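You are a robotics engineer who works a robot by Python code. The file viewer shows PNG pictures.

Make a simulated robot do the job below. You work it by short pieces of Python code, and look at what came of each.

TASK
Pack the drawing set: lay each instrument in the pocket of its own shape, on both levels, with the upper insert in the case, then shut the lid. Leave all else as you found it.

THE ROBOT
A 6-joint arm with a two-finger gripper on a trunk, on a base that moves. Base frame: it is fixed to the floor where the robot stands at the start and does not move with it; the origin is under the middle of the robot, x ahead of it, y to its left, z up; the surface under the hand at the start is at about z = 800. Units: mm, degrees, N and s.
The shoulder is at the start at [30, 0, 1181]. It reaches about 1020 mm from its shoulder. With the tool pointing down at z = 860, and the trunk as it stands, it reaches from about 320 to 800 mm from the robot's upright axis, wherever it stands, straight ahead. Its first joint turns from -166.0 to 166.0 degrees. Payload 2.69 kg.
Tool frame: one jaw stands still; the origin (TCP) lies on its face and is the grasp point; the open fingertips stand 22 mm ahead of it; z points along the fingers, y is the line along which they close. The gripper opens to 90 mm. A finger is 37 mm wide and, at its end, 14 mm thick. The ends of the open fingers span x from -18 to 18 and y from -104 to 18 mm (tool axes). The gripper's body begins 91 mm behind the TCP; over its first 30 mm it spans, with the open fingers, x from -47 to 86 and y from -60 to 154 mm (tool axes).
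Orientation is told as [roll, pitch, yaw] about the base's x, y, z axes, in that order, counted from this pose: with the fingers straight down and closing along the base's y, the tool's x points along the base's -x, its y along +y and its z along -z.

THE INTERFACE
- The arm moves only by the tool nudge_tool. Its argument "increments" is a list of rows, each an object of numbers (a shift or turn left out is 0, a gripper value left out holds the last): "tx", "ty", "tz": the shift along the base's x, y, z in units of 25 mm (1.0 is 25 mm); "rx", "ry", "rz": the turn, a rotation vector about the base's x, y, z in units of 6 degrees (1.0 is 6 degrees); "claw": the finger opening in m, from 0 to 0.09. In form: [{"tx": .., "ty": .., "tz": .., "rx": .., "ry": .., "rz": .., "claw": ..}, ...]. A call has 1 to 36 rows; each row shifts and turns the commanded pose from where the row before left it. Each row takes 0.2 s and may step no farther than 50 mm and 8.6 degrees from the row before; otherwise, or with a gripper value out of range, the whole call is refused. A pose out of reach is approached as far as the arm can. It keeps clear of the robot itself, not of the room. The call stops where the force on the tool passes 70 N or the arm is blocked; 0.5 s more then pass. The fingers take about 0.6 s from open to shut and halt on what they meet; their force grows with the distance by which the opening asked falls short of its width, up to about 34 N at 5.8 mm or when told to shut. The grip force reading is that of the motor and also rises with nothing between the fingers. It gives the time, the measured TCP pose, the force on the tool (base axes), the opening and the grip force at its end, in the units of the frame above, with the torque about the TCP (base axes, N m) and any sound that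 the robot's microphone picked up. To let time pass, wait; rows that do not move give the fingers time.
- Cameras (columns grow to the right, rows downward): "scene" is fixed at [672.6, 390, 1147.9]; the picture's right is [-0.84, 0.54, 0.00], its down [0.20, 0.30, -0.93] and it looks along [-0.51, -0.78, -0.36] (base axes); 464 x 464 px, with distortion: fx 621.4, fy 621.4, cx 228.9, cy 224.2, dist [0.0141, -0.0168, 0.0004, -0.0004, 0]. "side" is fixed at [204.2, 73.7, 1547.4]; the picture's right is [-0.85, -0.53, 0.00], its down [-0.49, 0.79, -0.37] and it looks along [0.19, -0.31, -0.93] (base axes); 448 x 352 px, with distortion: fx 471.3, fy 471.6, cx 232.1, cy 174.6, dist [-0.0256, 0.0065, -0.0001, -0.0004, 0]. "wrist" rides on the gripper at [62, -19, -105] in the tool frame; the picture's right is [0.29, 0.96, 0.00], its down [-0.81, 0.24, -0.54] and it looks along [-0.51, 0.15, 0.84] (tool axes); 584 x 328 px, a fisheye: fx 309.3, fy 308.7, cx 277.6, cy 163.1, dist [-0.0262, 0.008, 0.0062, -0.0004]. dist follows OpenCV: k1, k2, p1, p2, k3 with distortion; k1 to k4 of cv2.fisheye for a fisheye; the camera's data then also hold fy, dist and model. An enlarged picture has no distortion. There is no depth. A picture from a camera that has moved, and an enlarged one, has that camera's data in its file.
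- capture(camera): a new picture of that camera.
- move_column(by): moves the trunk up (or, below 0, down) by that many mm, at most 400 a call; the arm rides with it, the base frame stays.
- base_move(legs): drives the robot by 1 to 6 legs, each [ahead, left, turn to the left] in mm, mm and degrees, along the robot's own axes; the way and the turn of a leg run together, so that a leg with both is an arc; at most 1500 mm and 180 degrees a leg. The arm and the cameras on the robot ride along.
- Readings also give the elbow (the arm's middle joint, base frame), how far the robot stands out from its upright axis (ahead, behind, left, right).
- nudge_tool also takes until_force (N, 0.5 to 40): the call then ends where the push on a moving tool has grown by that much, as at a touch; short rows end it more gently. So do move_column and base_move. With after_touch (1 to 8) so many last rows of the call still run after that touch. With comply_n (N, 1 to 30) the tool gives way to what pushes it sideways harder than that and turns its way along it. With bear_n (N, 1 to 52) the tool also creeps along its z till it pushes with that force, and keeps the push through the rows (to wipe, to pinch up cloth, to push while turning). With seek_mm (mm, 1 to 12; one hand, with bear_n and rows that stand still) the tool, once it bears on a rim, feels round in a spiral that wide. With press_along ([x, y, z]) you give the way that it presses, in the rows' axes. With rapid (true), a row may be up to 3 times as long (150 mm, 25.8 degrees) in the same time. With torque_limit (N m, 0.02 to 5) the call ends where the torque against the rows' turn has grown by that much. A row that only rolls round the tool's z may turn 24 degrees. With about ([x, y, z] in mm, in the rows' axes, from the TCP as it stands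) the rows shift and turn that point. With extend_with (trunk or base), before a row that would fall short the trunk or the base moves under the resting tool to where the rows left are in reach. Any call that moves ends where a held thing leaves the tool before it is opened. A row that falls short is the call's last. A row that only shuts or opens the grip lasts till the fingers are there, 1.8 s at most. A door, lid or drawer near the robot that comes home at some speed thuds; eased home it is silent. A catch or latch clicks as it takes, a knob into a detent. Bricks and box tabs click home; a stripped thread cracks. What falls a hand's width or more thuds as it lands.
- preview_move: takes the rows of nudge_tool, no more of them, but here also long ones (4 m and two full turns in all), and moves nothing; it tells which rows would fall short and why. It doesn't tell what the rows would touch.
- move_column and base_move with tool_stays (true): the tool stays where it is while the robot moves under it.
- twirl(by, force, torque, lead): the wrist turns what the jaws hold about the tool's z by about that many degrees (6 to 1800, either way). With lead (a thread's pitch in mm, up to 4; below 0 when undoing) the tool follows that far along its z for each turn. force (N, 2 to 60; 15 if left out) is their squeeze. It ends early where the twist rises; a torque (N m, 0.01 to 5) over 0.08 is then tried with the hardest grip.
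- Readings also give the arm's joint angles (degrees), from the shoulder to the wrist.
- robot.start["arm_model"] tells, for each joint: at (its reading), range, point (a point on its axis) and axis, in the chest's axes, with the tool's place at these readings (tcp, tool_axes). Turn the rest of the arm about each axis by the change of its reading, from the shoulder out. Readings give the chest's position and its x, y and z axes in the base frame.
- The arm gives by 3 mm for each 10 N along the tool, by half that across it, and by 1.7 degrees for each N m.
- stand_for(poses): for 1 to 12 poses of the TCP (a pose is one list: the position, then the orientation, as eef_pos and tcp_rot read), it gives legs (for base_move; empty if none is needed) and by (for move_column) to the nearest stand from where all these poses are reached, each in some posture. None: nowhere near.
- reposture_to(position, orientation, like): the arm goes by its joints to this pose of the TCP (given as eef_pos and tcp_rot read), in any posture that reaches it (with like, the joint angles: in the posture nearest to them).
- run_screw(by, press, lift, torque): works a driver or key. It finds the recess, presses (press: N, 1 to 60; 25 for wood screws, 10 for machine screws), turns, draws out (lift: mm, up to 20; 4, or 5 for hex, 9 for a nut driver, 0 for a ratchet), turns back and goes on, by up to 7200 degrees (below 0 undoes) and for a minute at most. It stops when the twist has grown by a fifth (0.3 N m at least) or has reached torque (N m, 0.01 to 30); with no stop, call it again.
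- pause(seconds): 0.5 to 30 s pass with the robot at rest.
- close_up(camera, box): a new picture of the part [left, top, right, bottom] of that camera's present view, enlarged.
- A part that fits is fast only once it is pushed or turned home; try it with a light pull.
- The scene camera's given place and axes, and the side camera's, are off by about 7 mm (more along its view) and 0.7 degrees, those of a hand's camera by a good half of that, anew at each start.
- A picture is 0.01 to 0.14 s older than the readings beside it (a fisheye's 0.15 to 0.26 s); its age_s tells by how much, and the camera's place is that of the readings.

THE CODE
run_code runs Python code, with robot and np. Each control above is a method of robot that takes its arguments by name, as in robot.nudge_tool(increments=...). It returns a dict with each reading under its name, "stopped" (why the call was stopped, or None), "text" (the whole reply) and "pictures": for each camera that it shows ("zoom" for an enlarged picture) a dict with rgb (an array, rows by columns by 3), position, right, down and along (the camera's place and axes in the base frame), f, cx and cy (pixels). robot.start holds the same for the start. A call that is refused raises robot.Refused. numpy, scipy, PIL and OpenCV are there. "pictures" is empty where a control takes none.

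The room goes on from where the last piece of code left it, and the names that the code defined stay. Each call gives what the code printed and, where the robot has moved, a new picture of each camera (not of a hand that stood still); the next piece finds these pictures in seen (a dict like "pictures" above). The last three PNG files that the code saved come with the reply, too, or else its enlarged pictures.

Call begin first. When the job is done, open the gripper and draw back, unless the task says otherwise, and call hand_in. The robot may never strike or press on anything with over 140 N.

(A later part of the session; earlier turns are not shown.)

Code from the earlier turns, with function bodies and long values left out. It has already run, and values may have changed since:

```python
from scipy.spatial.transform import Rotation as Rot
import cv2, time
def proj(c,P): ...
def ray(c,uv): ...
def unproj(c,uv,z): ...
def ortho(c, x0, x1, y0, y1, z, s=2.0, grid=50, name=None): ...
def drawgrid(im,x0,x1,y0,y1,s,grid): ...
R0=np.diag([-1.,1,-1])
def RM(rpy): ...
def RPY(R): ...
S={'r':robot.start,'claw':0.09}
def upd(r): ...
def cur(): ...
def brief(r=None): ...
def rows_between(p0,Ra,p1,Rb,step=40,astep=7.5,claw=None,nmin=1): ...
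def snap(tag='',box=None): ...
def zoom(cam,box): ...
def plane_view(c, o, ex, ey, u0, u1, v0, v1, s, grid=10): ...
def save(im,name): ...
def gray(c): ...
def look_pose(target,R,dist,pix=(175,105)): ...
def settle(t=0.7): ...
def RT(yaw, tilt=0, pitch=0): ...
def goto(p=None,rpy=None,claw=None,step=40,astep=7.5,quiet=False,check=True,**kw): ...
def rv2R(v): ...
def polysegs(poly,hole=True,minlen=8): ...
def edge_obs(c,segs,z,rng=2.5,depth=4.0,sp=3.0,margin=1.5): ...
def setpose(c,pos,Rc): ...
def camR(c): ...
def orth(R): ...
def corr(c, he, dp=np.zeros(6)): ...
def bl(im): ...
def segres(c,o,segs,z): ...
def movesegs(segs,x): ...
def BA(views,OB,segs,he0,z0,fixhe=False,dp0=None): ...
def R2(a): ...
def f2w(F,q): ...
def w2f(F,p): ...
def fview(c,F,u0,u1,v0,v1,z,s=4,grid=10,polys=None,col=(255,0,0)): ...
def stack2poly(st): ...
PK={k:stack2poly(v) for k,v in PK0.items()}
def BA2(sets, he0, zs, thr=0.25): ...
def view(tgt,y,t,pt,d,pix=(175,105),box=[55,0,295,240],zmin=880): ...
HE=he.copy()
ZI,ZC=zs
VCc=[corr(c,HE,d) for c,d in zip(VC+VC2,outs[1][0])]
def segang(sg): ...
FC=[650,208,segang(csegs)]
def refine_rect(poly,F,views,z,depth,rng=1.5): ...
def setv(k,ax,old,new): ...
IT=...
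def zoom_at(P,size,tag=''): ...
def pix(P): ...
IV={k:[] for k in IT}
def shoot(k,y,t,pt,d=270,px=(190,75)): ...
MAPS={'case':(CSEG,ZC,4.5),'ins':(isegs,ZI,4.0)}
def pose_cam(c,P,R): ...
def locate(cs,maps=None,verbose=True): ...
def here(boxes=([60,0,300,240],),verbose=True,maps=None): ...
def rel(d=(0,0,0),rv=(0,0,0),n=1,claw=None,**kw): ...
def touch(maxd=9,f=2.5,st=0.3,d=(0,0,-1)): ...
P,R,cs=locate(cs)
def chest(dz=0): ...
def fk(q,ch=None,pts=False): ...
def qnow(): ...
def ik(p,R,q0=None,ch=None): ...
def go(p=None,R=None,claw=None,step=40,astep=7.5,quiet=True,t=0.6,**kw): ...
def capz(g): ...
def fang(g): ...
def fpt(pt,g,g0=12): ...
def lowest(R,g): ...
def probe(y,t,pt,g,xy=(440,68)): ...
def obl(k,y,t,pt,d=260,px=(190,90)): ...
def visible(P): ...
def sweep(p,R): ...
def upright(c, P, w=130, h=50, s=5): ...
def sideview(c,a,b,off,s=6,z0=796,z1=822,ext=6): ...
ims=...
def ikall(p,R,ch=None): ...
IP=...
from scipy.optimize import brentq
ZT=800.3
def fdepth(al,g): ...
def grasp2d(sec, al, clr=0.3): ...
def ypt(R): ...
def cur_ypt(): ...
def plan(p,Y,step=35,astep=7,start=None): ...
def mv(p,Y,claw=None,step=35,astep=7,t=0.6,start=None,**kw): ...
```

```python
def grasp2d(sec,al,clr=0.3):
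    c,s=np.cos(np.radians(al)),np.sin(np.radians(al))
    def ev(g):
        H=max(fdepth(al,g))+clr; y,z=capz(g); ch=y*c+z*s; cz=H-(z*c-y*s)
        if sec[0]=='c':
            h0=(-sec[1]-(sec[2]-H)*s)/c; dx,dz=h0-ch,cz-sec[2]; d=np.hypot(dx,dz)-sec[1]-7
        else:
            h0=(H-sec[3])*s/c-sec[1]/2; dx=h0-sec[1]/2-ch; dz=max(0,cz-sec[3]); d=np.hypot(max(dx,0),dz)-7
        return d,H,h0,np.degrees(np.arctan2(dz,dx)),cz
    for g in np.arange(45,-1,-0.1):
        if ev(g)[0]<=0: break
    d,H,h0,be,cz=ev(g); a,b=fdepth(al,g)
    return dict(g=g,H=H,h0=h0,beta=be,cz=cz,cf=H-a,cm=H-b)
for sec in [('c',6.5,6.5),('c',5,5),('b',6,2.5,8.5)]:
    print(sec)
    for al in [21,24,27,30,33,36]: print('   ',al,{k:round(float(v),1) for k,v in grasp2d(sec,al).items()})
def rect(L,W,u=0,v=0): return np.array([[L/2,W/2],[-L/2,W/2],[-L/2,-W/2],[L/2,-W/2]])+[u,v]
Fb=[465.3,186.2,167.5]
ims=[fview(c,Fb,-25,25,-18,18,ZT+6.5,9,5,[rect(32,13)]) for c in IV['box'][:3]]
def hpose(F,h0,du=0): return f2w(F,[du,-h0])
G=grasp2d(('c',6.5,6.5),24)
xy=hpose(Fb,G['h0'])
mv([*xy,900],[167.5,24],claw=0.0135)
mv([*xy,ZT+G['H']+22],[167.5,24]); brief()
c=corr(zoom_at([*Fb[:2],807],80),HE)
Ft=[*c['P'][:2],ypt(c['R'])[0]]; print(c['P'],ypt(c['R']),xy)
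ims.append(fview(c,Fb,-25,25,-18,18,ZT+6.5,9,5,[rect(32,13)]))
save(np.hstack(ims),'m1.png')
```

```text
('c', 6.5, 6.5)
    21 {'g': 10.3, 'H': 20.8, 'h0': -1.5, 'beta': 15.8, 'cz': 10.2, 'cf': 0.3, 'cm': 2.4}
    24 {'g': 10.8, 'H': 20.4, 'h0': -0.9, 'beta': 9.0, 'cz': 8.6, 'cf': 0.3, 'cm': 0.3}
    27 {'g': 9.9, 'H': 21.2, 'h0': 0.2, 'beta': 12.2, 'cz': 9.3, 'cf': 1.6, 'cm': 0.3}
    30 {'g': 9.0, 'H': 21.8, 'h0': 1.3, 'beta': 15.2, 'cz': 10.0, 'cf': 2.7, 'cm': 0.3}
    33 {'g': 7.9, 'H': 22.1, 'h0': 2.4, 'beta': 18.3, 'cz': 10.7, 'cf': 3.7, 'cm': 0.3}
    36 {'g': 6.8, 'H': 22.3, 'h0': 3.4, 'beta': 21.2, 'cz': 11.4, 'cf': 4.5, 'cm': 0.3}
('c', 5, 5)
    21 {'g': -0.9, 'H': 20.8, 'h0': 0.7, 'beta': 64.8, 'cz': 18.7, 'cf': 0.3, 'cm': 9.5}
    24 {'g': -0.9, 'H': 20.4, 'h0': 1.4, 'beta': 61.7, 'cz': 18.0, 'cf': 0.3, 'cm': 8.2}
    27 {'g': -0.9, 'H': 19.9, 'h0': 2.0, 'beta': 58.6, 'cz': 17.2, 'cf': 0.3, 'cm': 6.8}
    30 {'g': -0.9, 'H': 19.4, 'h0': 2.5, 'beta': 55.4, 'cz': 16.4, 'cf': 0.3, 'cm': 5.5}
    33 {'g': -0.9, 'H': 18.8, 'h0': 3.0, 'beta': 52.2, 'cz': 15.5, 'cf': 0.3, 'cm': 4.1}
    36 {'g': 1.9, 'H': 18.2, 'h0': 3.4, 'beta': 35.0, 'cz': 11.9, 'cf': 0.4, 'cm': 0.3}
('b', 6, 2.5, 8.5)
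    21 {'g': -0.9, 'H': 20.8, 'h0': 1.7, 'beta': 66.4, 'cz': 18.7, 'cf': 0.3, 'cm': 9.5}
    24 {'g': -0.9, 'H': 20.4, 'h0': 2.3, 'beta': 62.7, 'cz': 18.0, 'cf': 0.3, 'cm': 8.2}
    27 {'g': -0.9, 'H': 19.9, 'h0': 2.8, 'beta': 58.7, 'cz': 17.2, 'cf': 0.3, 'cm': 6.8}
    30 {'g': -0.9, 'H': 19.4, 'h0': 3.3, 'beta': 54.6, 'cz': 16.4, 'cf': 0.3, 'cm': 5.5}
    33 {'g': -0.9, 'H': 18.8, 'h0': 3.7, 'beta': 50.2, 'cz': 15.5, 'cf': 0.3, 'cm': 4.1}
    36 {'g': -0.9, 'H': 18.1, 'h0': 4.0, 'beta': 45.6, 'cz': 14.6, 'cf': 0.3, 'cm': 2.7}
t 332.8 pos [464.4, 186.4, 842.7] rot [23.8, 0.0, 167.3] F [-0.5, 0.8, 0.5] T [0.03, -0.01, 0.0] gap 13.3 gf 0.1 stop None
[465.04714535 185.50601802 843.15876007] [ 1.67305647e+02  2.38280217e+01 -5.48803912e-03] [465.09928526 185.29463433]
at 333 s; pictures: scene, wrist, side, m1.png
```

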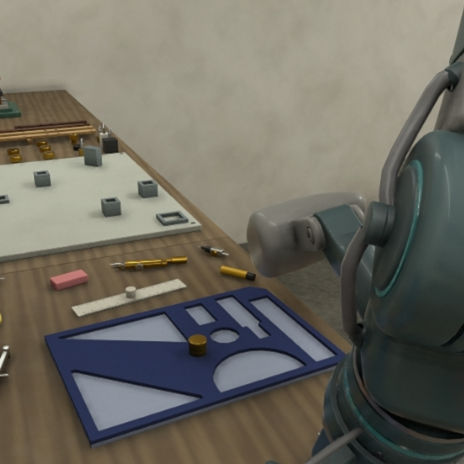

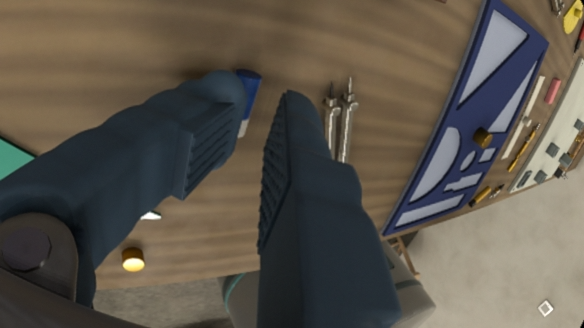

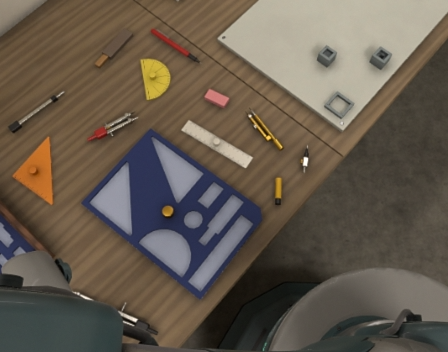

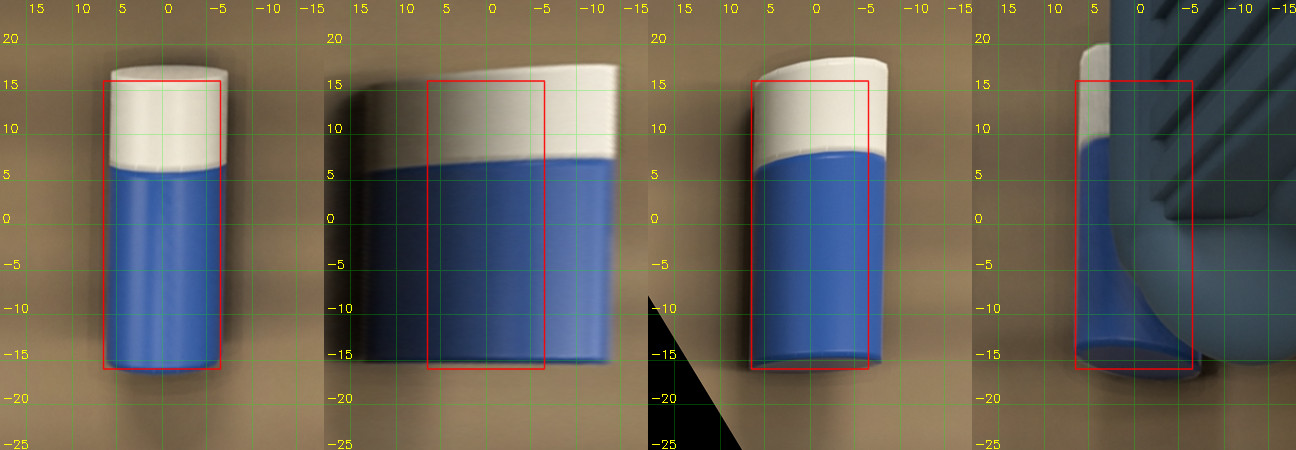

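```python
Fb=[465.0,186.9,167.5]
def est():
    c=corr(snap(),HE); return c['P'],c['R']
def claw(g,n=2):
    r=upd(robot.nudge_tool(increments=[{'claw':g/1000}]+[{}]*n)); return r
xy=hpose(Fb,G['h0']-0.5)
mv([*xy,ZT+28],[167.5,23.5],step=8)
touch(10); settle(); brief(); print(est()[0])
rel((0,0,-0.7)); settle(); brief()
z0=snap('',[205,40,325,160])
claw(8); settle(); brief()
z1=snap('',[205,40,325,160])
rel((0,0,12),n=4); settle(); brief()
z2=snap('',[205,40,325,160])
settle(3); brief()
save(np.hstack([cv2.resize(z['rgb'],(400,400),interpolation=cv2.INTER_AREA) for z in (z0,z1,z2)]),'m1.png')
```

```text
t 340.6 pos [466.4, 185.2, 821.9] rot [23.7, 0.0, 167.4] F [-0.4, 0.1, 1.6] T [0.07, 0.01, 0.0] gap 12.4 gf 0.0 stop None
[466.24918866 185.34728742 822.46298188]
t 341.7 pos [466.3, 184.7, 822.1] rot [23.7, 0.0, 167.4] F [0.2, 0.4, 1.9] T [0.08, 0.0, -0.05] gap 13.3 gf 0.1 stop None
t 343.9 pos [465.0, 184.5, 821.8] rot [23.7, 0.0, 167.9] F [-0.1, -0.6, 1.0] T [-0.01, 0.04, 0.02] gap 10.2 gf 16.7 stop None
t 345.8 pos [465.7, 183.6, 833.9] rot [23.7, 0.1, 167.9] F [0.1, 0.0, -0.2] T [0.02, 0.0, 0.03] gap 10.2 gf 16.0 stop None
t 348.8 pos [465.7, 183.6, 833.9] rot [23.7, 0.1, 167.9] F [0.8, -0.5, 0.5] T [0.01, -0.08, 0.0] gap 10.2 gf 16.4 stop None
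at 349 s; pictures: scene, wrist, side, m1.png
```

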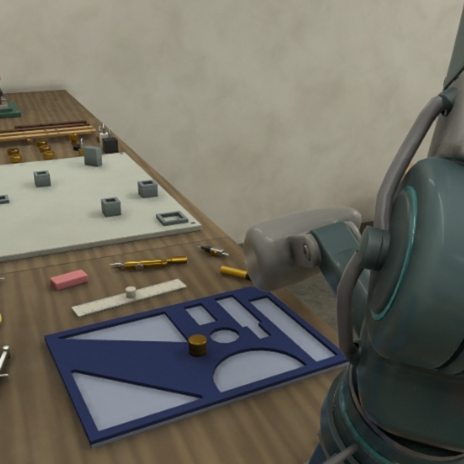

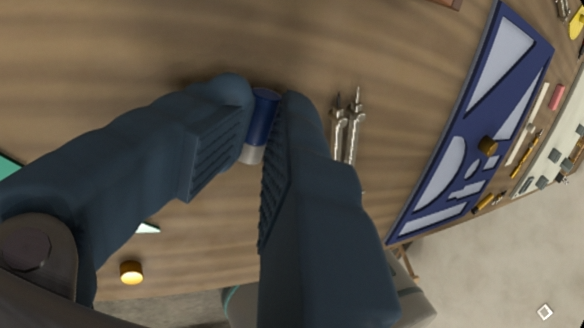

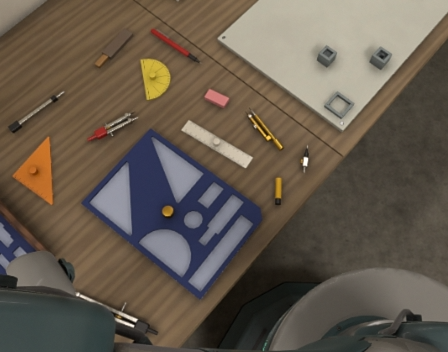

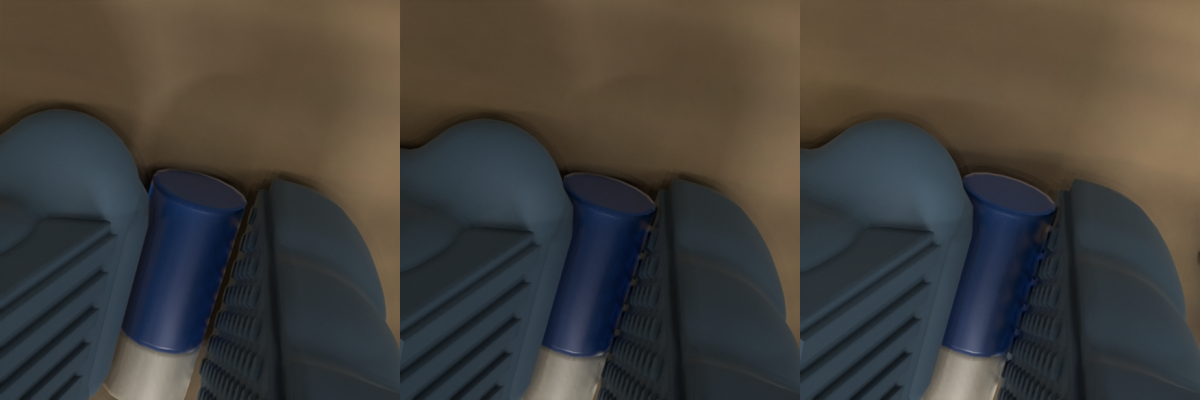

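```python
def Rz(a): return Rot.from_euler('z',a,degrees=True).as_matrix()
def circ_u(u,v,z,r): t=np.linspace(0,2*np.pi,41); return np.stack([np.full(41,u),v+r*np.cos(t),z+r*np.sin(t)],1)
def circ_z(u,v,z,r): t=np.linspace(0,2*np.pi,41); return np.stack([u+r*np.cos(t),v+r*np.sin(t),np.full(41,z)],1)
def at_z(poly,z): poly=np.asarray(poly,float); poly=np.vstack([poly,poly[:1]]); return np.c_[poly,np.full(len(poly),z)]
def draw3(c,lines,col=(255,0,0),im=None,sc=1.0):
    im=np.ascontiguousarray(cv2.resize(c['rgb'],None,fx=sc,fy=sc,interpolation=cv2.INTER_CUBIC)) if im is None else im
    for L in lines:
        uv=(proj(c,L)+.5)*sc-.5
        if (uv<-3000).any(): continue
        cv2.polylines(im,[np.round(uv*16).astype(np.int32)],False,col,1,cv2.LINE_AA,4)
    return im
def xf(T,lines): return [L@T[1].T+T[0] for L in lines]
def T_on(F,z): return (np.array([F[0],F[1],z],float),Rz(F[2]))
def mul(A,B): return (A[1]@B[0]+A[0],A[1]@B[1])
def inv(A): return (-A[1].T@A[0],A[1].T)
def bright(im,g=0.7): return (255*(im/255.)**g).astype(np.uint8)
MOD={'box':[circ_u(u,0,6.5,6.5) for u in(-16,6,16)]}
c1=corr(z1,HE); print(c1['P'],ypt(c1['R']))
Ft=[*c1['P'][:2],ypt(c1['R'])[0]]
Fi=[*f2w(Ft,[w2f(Ft,np.array(Fb[:2]))[0],-0.4]),Ft[2]]
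TH=mul(inv((c1['P'],c1['R'])),T_on(Fi,ZT)); print(TH[0],TH[0]+TH[1]@[0,0,6.5])
c2=corr(z2,HE); c2['rgb']=bright(c2['rgb'])
save(draw3(c2,xf(mul((c2['P'],c2['R']),TH),MOD['box']),sc=1.4),'m1.png')
```

```text
[465.53215163 184.70714305 821.87664897] [ 1.67872997e+02  2.37166925e+01 -2.55224547e-02]
[-0.99056156 -9.04448325 19.59311498] [-0.98766613 -6.43008908 13.64207014]
at 349 s; pictures: m1.png
```

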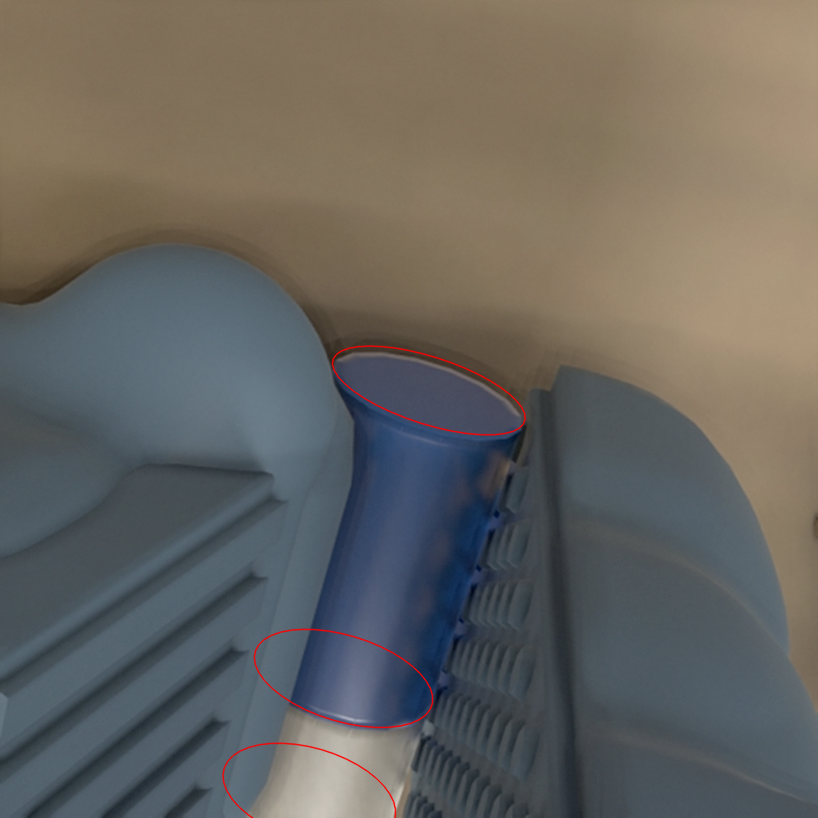

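```python
def section(views,F,axis,a0,a1,b_list,z0=796,z1=850,s=8):
    A=a0+(np.arange(int((a1-a0)*s))+.5)/s; Z=z1-(np.arange(int((z1-z0)*s))+.5)/s
    AA_,ZZ=np.meshgrid(A,Z); acc=[]
    for c in views:
        ims=[]
        for b in b_list:
            q=np.stack([np.full_like(AA_,b),AA_],-1) if axis=='v' else np.stack([AA_,np.full_like(AA_,b)],-1)
            uv=proj(c,np.concatenate([f2w(F,q),ZZ[...,None]],-1)).astype(np.float32)
            ims.append(cv2.remap(c['rgb'].astype(np.float32),uv[...,0],uv[...,1],cv2.INTER_LINEAR,borderValue=(np.nan,)*3))
        with np.errstate(all='ignore'):
            import warnings; warnings.simplefilter('ignore'); m=np.nanmedian(ims,0)
        g=np.linalg.norm(np.gradient(m,axis=1),axis=-1); g=np.nan_to_num(g); acc.append(np.clip(g/2.0,0,1)**2)
    im=(np.clip(np.mean(acc,0)*1.6,0,1)*255).astype(np.uint8); im=np.dstack([im]*3); ov=im.copy()
    for a in np.arange(np.ceil(a0/5)*5,a1,5): x=int((a-a0)*s); cv2.line(ov,(x,0),(x,im.shape[0]),(0,255,0),1); cv2.putText(im,f'{a:.0f}',(x+1,10),0,.33,(255,255,0),1)
    for z in np.arange(np.ceil(z0/5)*5,z1,5): y=int((z1-z)*s); cv2.line(ov,(0,y),(im.shape[1],y),(0,255,0),1); cv2.putText(im,f'{z:.0f}',(1,y-1),0,.33,(255,255,0),1)
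    return cv2.addWeighted(ov,.2,im,.8,0)
bl_=[-30,-20,-10,0,10,20,30]
ims=[section(VCc,FC,'v',-145,-112,bl_),section(VCc,FC,'v',115,148,bl_),section(VCc,FC,'u',-112,-82,bl_),section(VCc,FC,'u',78,135,bl_)]
save(np.hstack(ims),'m1.png')
```

```text
at 349 s; pictures: m1.png
```

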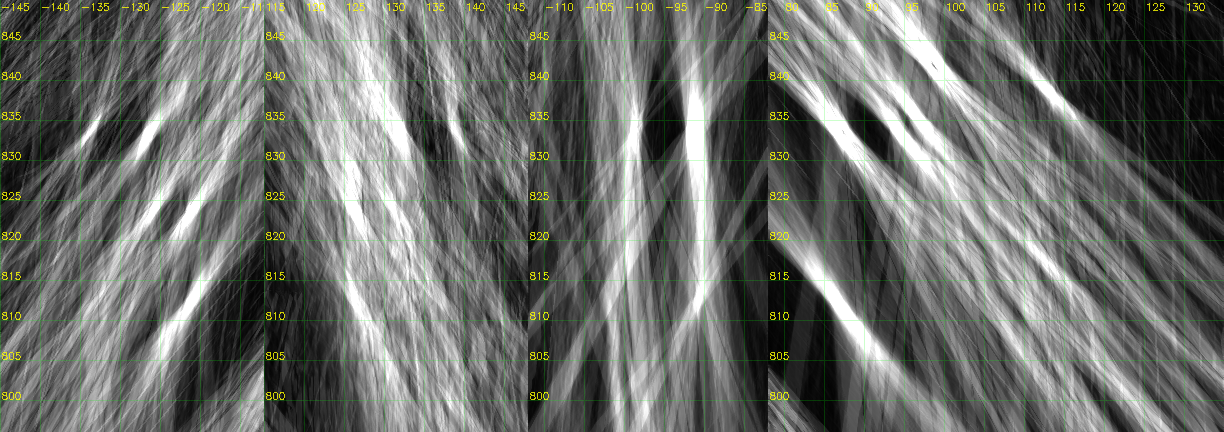

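```python
mv([465,195,850],[167.5,-20]); mv([465,195,ZT+31],[167.5,-20],step=10)
touch(10.5); settle(); brief(); P,R=est(); print(P[2]-ZT,ypt(R))
rel((0,0,25),n=2); settle(); brief()
```

```text
Traceback (most recent call last):
  File "code34", line 2, in <module>
    mv([465,195,850],[167.5,-20]); mv([465,195,ZT+31],[167.5,-20],step=10)
    ~~^^^^^^^^^^^^^^^^^^^^^^^^^^^
  File "code29", line 44, in mv
    rows,Q=plan(p,Y,step,astep,start)
           ~~~~^^^^^^^^^^^^^^^^^^^^^^
  File "code29", line 41, in plan
    if e>3: raise RuntimeError(f'NOT MOVED: model says out of reach at {i}/{n}, q={np.round(q)}')
            ^^^^^^^^^^^^^^^^^^^^^^^^^^^^^^^^^^^^^^^^^^^^^^^^^^^^^^^^^^^^^^^^^^^^^^^^^^^^^^^^^^^^^
RuntimeError: NOT MOVED: model says out of reach at 6/7, q=[ -19.   29.  122.   26.   25. -172.]
at 349 s; pictures: none, as the robot has not moved
```

```python
mv([465,195,850],[20,0]); mv([465,195,850],[0,-20]); mv([465,195,ZT+31],[0,-20],step=10)
touch(10.5); settle(); brief(); P,R=est(); print(P[2]-ZT,ypt(R))
rel((0,0,25),n=2); settle(); brief()
mv([465,195,880],[0,0])
```

```text
t 363.7 pos [465.1, 195.5, 823.3] rot [-19.9, 0.3, -0.2] F [0.9, -0.4, 0.0] T [0.06, 0.02, -0.01] gap 10.2 gf 15.2 stop None
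24.00876769350839 [ -0.19047564 -19.85730722  -0.2654192 ]
t 365.1 pos [464.8, 195.7, 849.8] rot [-19.9, 0.3, -0.2] F [0.7, 0.0, 0.7] T [-0.02, 0.0, 0.03] gap 10.2 gf 16.4 stop None
at 367 s; pictures: scene, wrist, side
```

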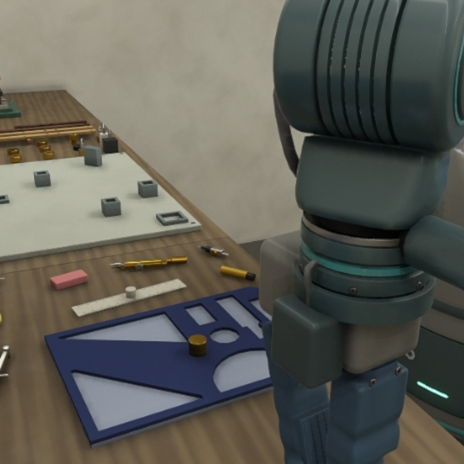

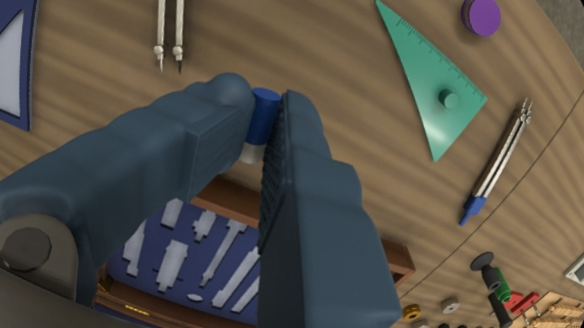

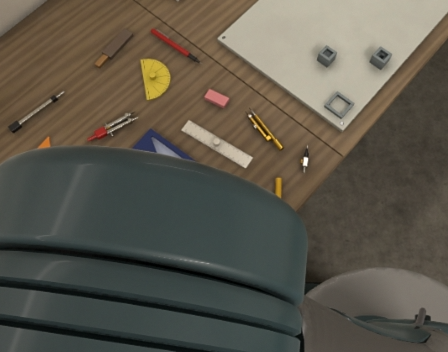

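```python
def Rx(a): return Rot.from_euler('x',a,degrees=True).as_matrix()
def tool_for(TH,F,zb,roll=0,hc=5):
    # roll<0 takes tilt away (turn about the item's axis)
    T=T_on(F,zb); Rr=Rx(roll); c=np.array([0,0,hc]); T=mul(T,(c-Rr@c,Rr)); return mul(T,inv(TH))
def yptw(R,near):
    y=ypt(R); y[0]+=360*np.round((near-y[0])/360); return y
BOXES=([20,0,270,250],[150,0,430,280])
def servo(T,tol=0.25,atol=0.12,n=5,boxes=None,maps=None,ztol=0.6):
    for i in range(n+1):
        P,R,cs=here(boxes or BOXES,verbose=False,maps=maps)
        d=T[0]-P; rv=Rot.from_matrix(T[1]@R.T).as_rotvec(degrees=True)
        tip=np.cross(np.radians(rv),R@[0,-5,17]); e=d+tip
        print('  err',np.round(e,2),np.round(rv,2),'n',S.get('nloc'),'sd',S.get('sd'))
        if (np.hypot(*e[:2])<tol and abs(e[2])<ztol and abs(rv[2])<atol) or i==n: break
        rel(d,rv,n=max(1,int(np.linalg.norm(d)/3)+1)); settle(0.7)
    return P,R,cs
def locate(cs,maps=None,verbose=True):
    maps=maps or list(MAPS)
    c0=corr(cs[0],HE); P0_,R0_=c0['P'],c0['R']; x=np.zeros(6); n=0; sd=np.ones(6)*.5; r=np.zeros(1)
    for rng in [2.2,1.0]:
        ob=[]
        for c in cs:
            cc=pose_cam(c,P0_+x[:3],rv2R(x[3:])@R0_)
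            for m in maps:
                sg,z,dep=MAPS[m]
                if np.linalg.norm(sg.mean((0,1))-P0_[:2])>330: continue
                o=edge_obs(cc,sg,z,rng=rng,depth=dep,sp=2.0)
                if len(o): ob.append((c,o,sg,z,np.linalg.norm(unproj(cc,o[:,1:],z)-cc['position'],axis=1)/c['f']))
        n=sum(len(o[1]) for o in ob)
        if n<12: break
        def res(x): 
            P=P0_+x[:3]; R=rv2R(x[3:])@R0_
            return np.concatenate([segres(pose_cam(c,P,R),o,sg,z)/np.maximum(0.12,0.5*mp) for c,o,sg,z,mp in ob])
        PS=np.array([.5,.5,.5,.09,.09,.09])
        for it in range(10):
            r=res(x); w=1/np.sqrt(1+(r/max(0.6,6/(1+it*it)))**2)/np.sqrt(max(1,n/200))
            J=np.stack([(res(x+1e-3*np.eye(6)[j])-r)/1e-3 for j in range(6)],1)*w[:,None]
            H=J.T@J+np.diag(1/PS**2); x=x-np.linalg.solve(H,J.T@(r*w)+x/PS**2)
        sd=np.sqrt(np.diag(np.linalg.inv(H)))
    P=P0_+x[:3]; R=rv2R(x[3:])@R0_
    S['nloc']=(n,round(float(np.median(abs(r))),2)); S['sd']=np.round(sd[:3],2)
    if verbose: print('loc',np.round(P,2),np.round(ypt(R),2),'d',np.round(x,2),'sd',np.round(sd[:3],2),'n',n,'res',round(float(np.median(abs(r))),2))
    return P,R,[pose_cam(c,P,R) for c in cs]
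def here(boxes=None,verbose=True,maps=None):
    cs=[snap('',b) for b in (boxes or BOXES)]
    P,R,cs=locate(cs,maps,verbose); S['P'],S['R'],S['cs']=P,R,cs; return P,R,cs
def pk3(k): return at_z(f2w(FC,PK[k]),ZC)
Fp=[*f2w(FC,[-63,-98.9]),FC[2]+180]
T=tool_for(TH,Fp,ZC+6,roll=3.7,hc=6.5); print(T[0],ypt(T[1]))
T=tool_for(TH,Fp,ZC+6,roll=-3.7,hc=6.5); print(T[0],ypt(T[1]))
```

```text
[572.45352539 121.39194411 839.29152197] [ 1.70402842e+02  2.74166929e+01 -2.54692561e-02]
[572.12905644 119.4733252  839.23989613] [ 1.70399548e+02  2.00166922e+01 -2.54692561e-02]
at 367 s; pictures: none, as the robot has not moved
```

```python
Y=yptw(T[1],170)
mv([*T[0][:2],900],Y); mv(T[0]+[0,0,22],Y)
P,R,cs=servo((T[0]+[0,0,22],T[1]),tol=0.6,n=2)
mv(T[0],Y,start=(P,R),step=8,until_force=4); brief()
P,R,cs=servo(T)
c=pose_cam(snap('',[205,40,345,180]),P,R); c['rgb']=bright(c['rgb'])
im=draw3(c,xf(mul((P,R),TH),MOD['box'])); im=draw3(c,[pk3(k) for k in PK],(0,255,0),im)
c=cs[0]; im2=draw3(c,[pk3(k) for k in PK],(0,255,0))
save(np.hstack([im,im2]),'m1.png')
```

```text
err [-0.89  0.18  0.3 ] [ 0.07  0.22 -0.12] n (557, 0.33) sd [0.05 0.04 0.06]
  err [-0.64 -0.3  -0.11] [-0.16 -0.28 -0.12] n (558, 0.34) sd [0.05 0.04 0.06]
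  err [0.93 0.76 0.32] [ 0.18  0.1  -0.12] n (548, 0.31) sd [0.05 0.04 0.06]
t 378.7 pos [571.8, 119.6, 838.2] rot [20.1, 0.2, 170.5] F [-0.7, 0.8, 0.4] T [-0.03, 0.0, 0.02] gap 10.1 gf 15.8 stop None
  err [ 0.07  0.21 -0.18] [ 0.19  0.11 -0.12] n (437, 0.43) sd [0.04 0.03 0.05]
  err [-0.46  0.32  0.03] [-0.46 -0.16  0.26] n (417, 0.49) sd [0.04 0.03 0.05]
  err [ 0.13 -0.34 -0.42] [ 0.29 -0.03 -0.13] n (442, 0.43) sd [0.04 0.03 0.05]
  err [-0.57 -0.09  0.31] [-0.07  0.19 -0.13] n (430, 0.46) sd [0.04 0.03 0.05]
  err [ 0.37  0.22 -0.33] [-0.02  0.12  0.37] n (437, 0.46) sd [0.04 0.03 0.05]
  err [0.03 0.23 0.02] [ 0.03  0.06 -0.13] n (434, 0.48) sd [0.04 0.03 0.06]
at 385 s; pictures: scene, wrist, side, m1.png
```

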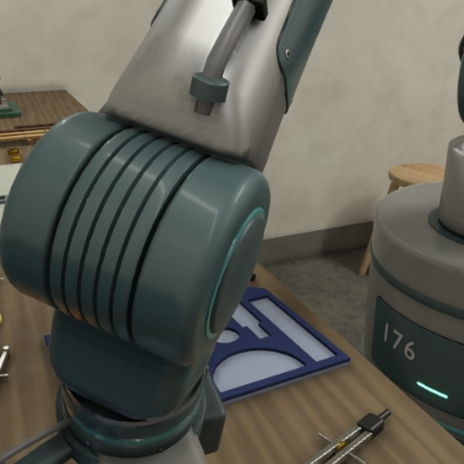

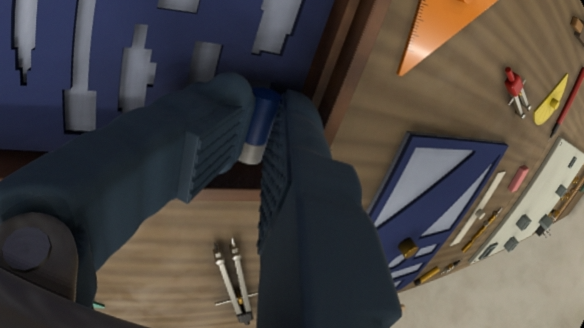

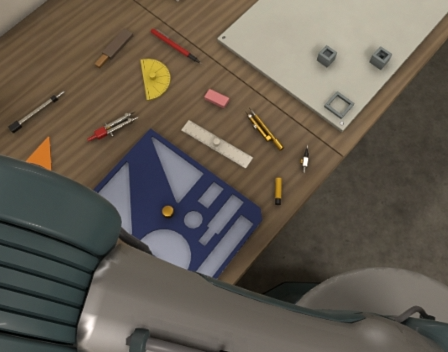

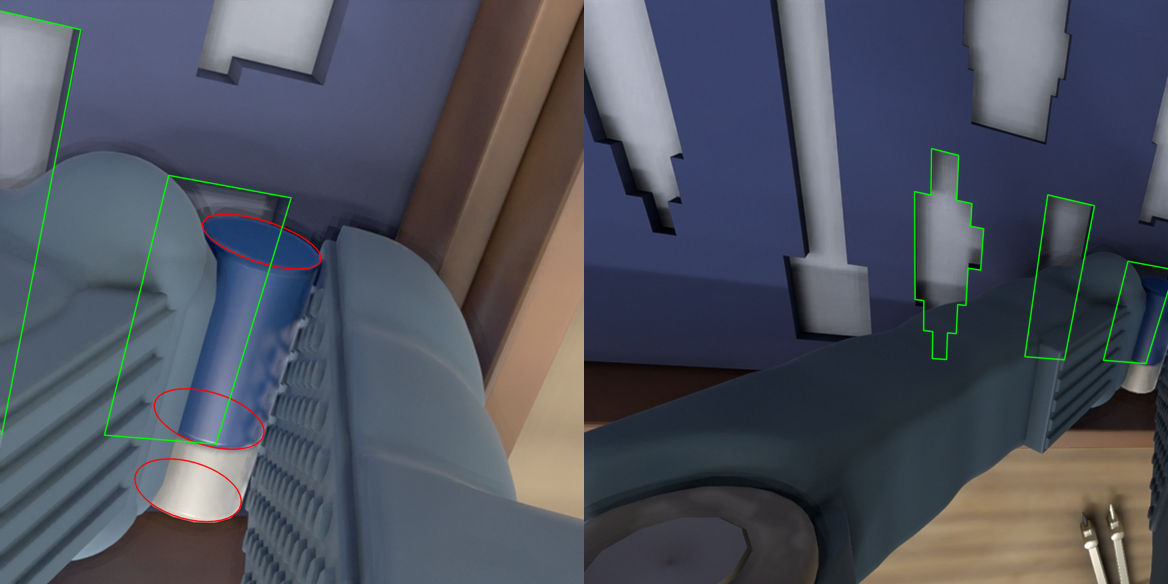

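```python
def item_err(P,R,TH,F,ends=(-16,16),hc=6.5):
    T=mul((P,R),TH); out=[]
    for u in ends:
        p=T[1]@[u,0,hc]+T[0]; out.append(np.r_[w2f(F,p)-[u,0],p[2]-hc])
    return np.array(out)
touch(8,f=2.5); settle(); brief()
P,R,cs=here(); print(np.round(item_err(P,R,TH,Fp),2))
```

```text
t 390.0 pos [571.7, 119.9, 832.9] rot [19.9, 0.1, 170.4] F [-0.1, 0.0, -0.2] T [0.0, 0.0, 0.03] gap 8.0 gf 0.1 stop None
loc [572.86 119.9  832.92] [ 1.7053e+02  2.0120e+01 -6.0000e-02] d [ 0.55  0.22  0.01 -0.18 -0.01  0.13] sd [0.04 0.03 0.05] n 400 res 0.48
[[-6.6000e-01 -5.5000e-01  8.1141e+02]
 [-6.6000e-01 -4.8000e-01  8.1139e+02]]
at 390 s; pictures: scene, wrist, side, 604_zoom.png, 605_zoom.png
```

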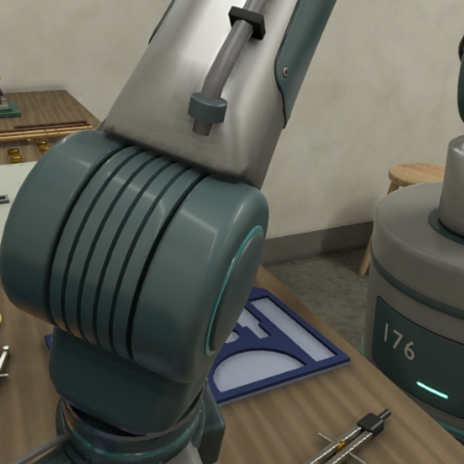

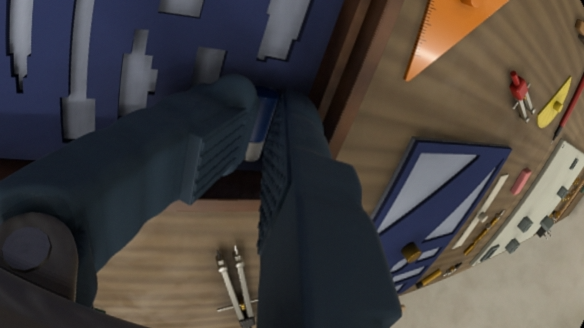

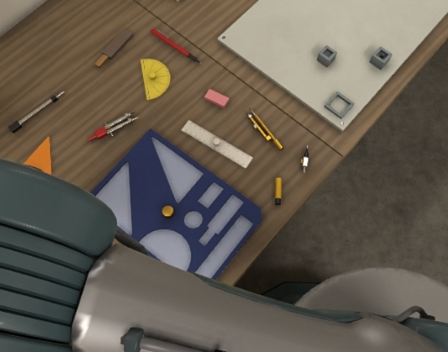

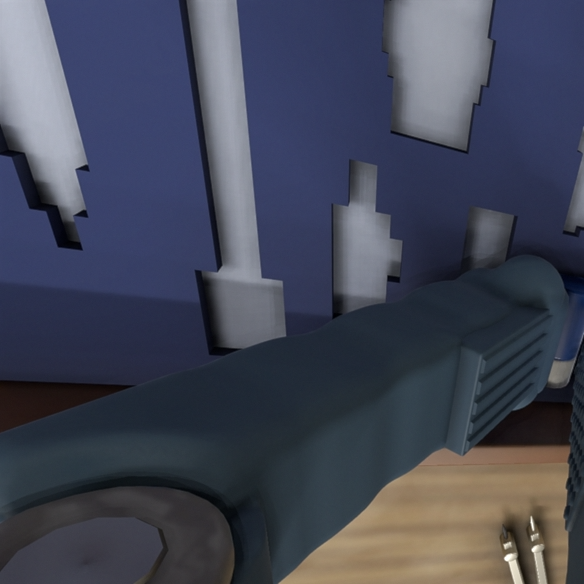

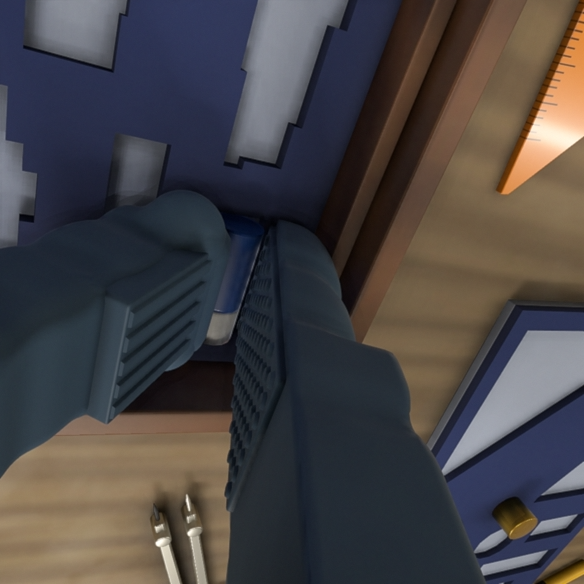

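```python
za=snap('',[205,40,345,180])
rel((0,3,12),n=4); settle(); claw(40); rel((0,5,30),n=2); settle(); brief()
P,R,cs=here()
c=pose_cam(zoom_at([*Fp[:2],ZC],70),P,R); c['rgb']=bright(c['rgb'])
save(np.hstack([bright(za['rgb']),draw3(c,[pk3(k) for k in PK],(0,255,0))]),'m1.png')
```

```text
t 394.5 pos [571.7, 129.5, 875.7] rot [20.1, -0.2, 170.5] F [0.1, 1.0, 0.8] T [0.0, 0.03, 0.03] gap 40.1 gf 0.1 stop None
loc [573.03 129.18 875.08] [1.7055e+02 2.0170e+01 1.2000e-01] d [ 0.91  0.75 -1.05 -0.08 -0.07  0.06] sd [0.07 0.04 0.05] n 504 res 0.24
at 395 s; pictures: scene, wrist, side, m1.png
```

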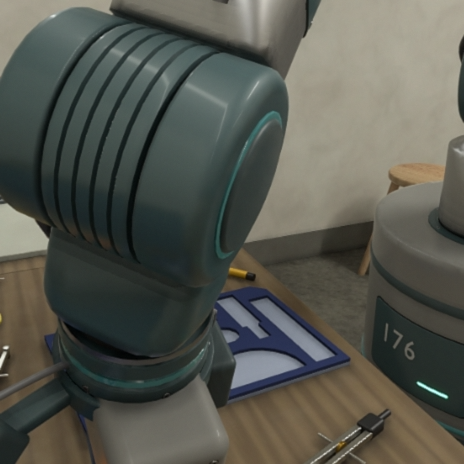

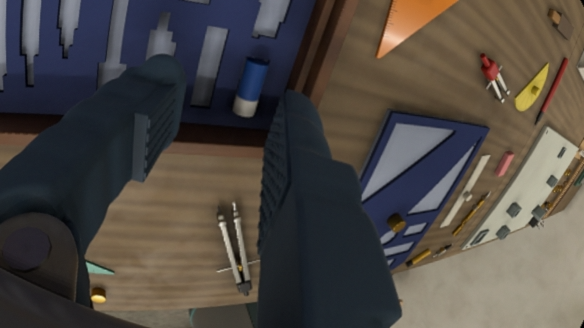

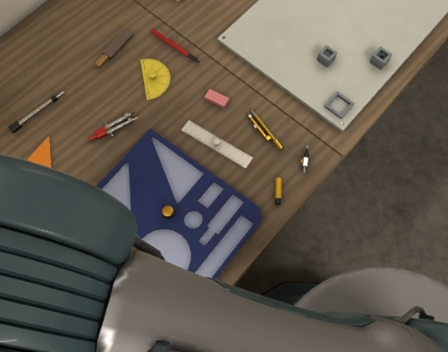

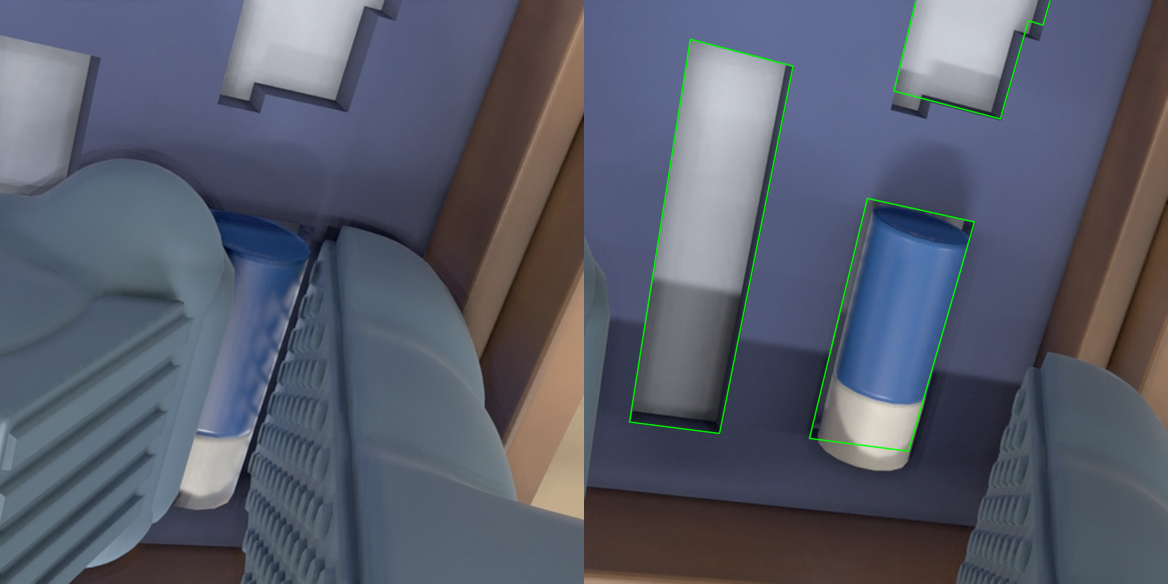

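```python
Fq=[*f2w(FC,[-63.2,-99.6]),FC[2]+180]
im=draw3(c,xf(T_on(Fq,ZC-4),MOD['box'])); im=draw3(c,[at_z(f2w(FC,PK['tube']),ZC-4)],(0,255,0),im)
mv([575,135,930],[170,10]); mv([600,250,960],[0,0],claw=0.06)
x_,y_,sz=IT['green']; mv([665,368,925],[0,0,5]); c2=corr(zoom_at([x_,y_,805],sz),HE); IV['green'].append(c2)
Fg=[730,360,-6.5]
im2=fview(c2,Fg,-80,80,-25,25,ZT+5,3.65,10)
save(np.hstack([im,im2,c2['rgb']]),'m1.png')
```

```text
at 404 s; pictures: scene, wrist, side, m1.png
```

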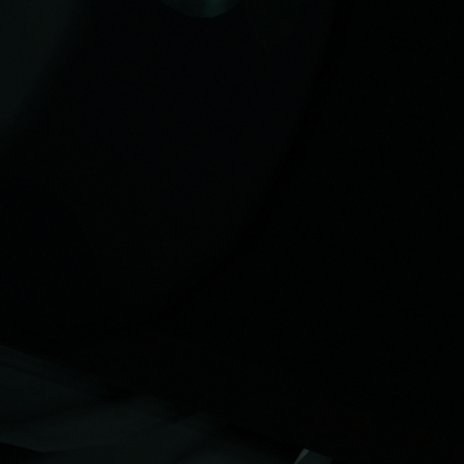

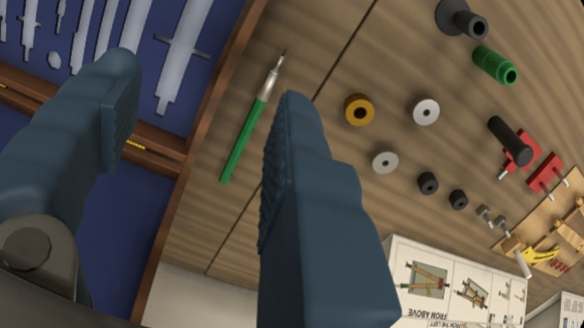

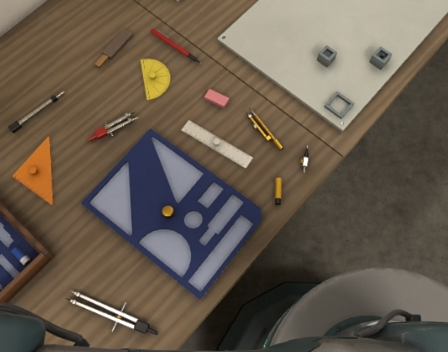

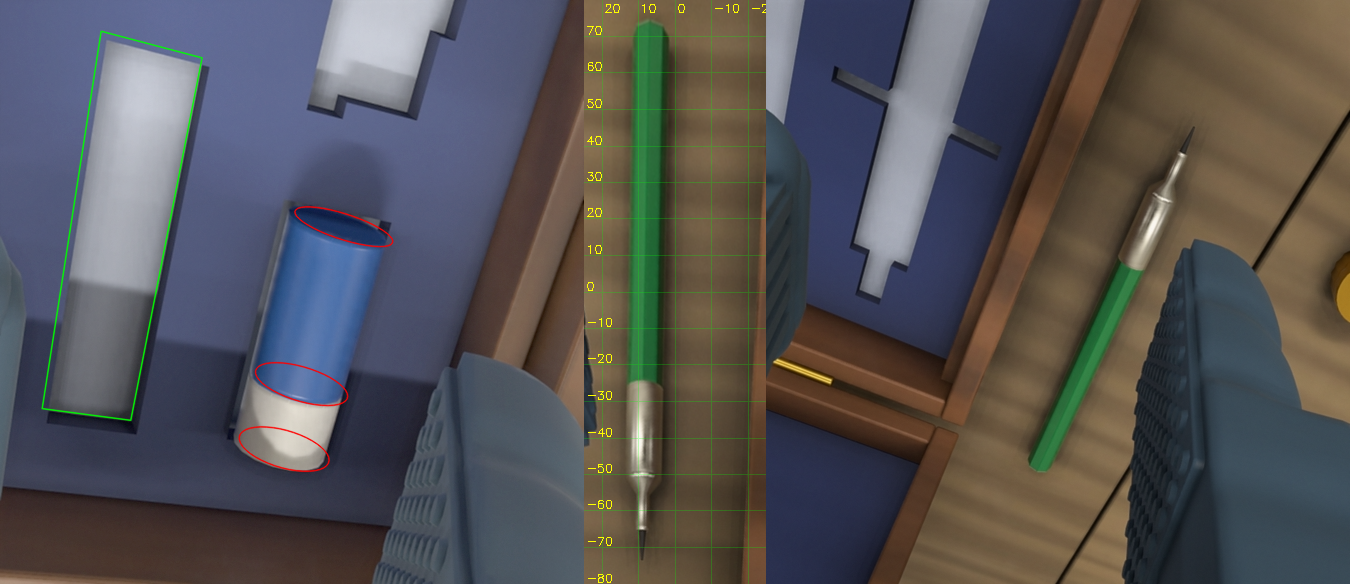

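```python
AX={'compass':95.5,'dividers':52.6,'green':28.65,'red':6.7,'bar':-20.3,'nib':-44.25,'bow':-57.2,'tube':-73.2,'drop':-94.2,'box':-99.15}
LP={k:PK[k]-[0,AX[k]] for k in PK}
def F_from(k,top,bot):
    top=np.array(top,float); d=top-bot; a=np.degrees(np.arctan2(d[1],d[0])); ut,ub=LP[k][:,0].max(),LP[k][:,0].min()
    mid=(top+bot)/2; return np.array([*(mid-R2(a)@[(ut+ub)/2,0]),a])
FI={'compass':F_from('compass',(321.5,102.5),(475,129)),'dividers':F_from('dividers',(535,400.5),(400,388)),'green':F_from('green',f2w(Fg,[72,6.8]),f2w(Fg,[-73,9.3])),
'red':F_from('red',(657,-350.5),(528,-337)),'bar':F_from('bar',(713,-155),(745,-41)),'nib':F_from('nib',(260.5,-244.5),(280.5,-294)),'bow':F_from('bow',(613,-97),(570,-185)),
'tube':F_from('tube',(271,-172),(292,-210)),'drop':F_from('drop',(313,-264),(405,-304))}
def itemview(c,k,F,z,s=6,w=14):
    L=LP[k]; im=fview(c,F,-85,85,-w-(8 if k in('drop','nib') else 0),w,z,s,10,[L]); return im
save(np.hstack([itemview(IV[k][0 if k!='green' else -1],k,FI[k],ZT+5.5) for k in FI]),'m1.png')
```

```text
at 404 s; pictures: m1.png
```

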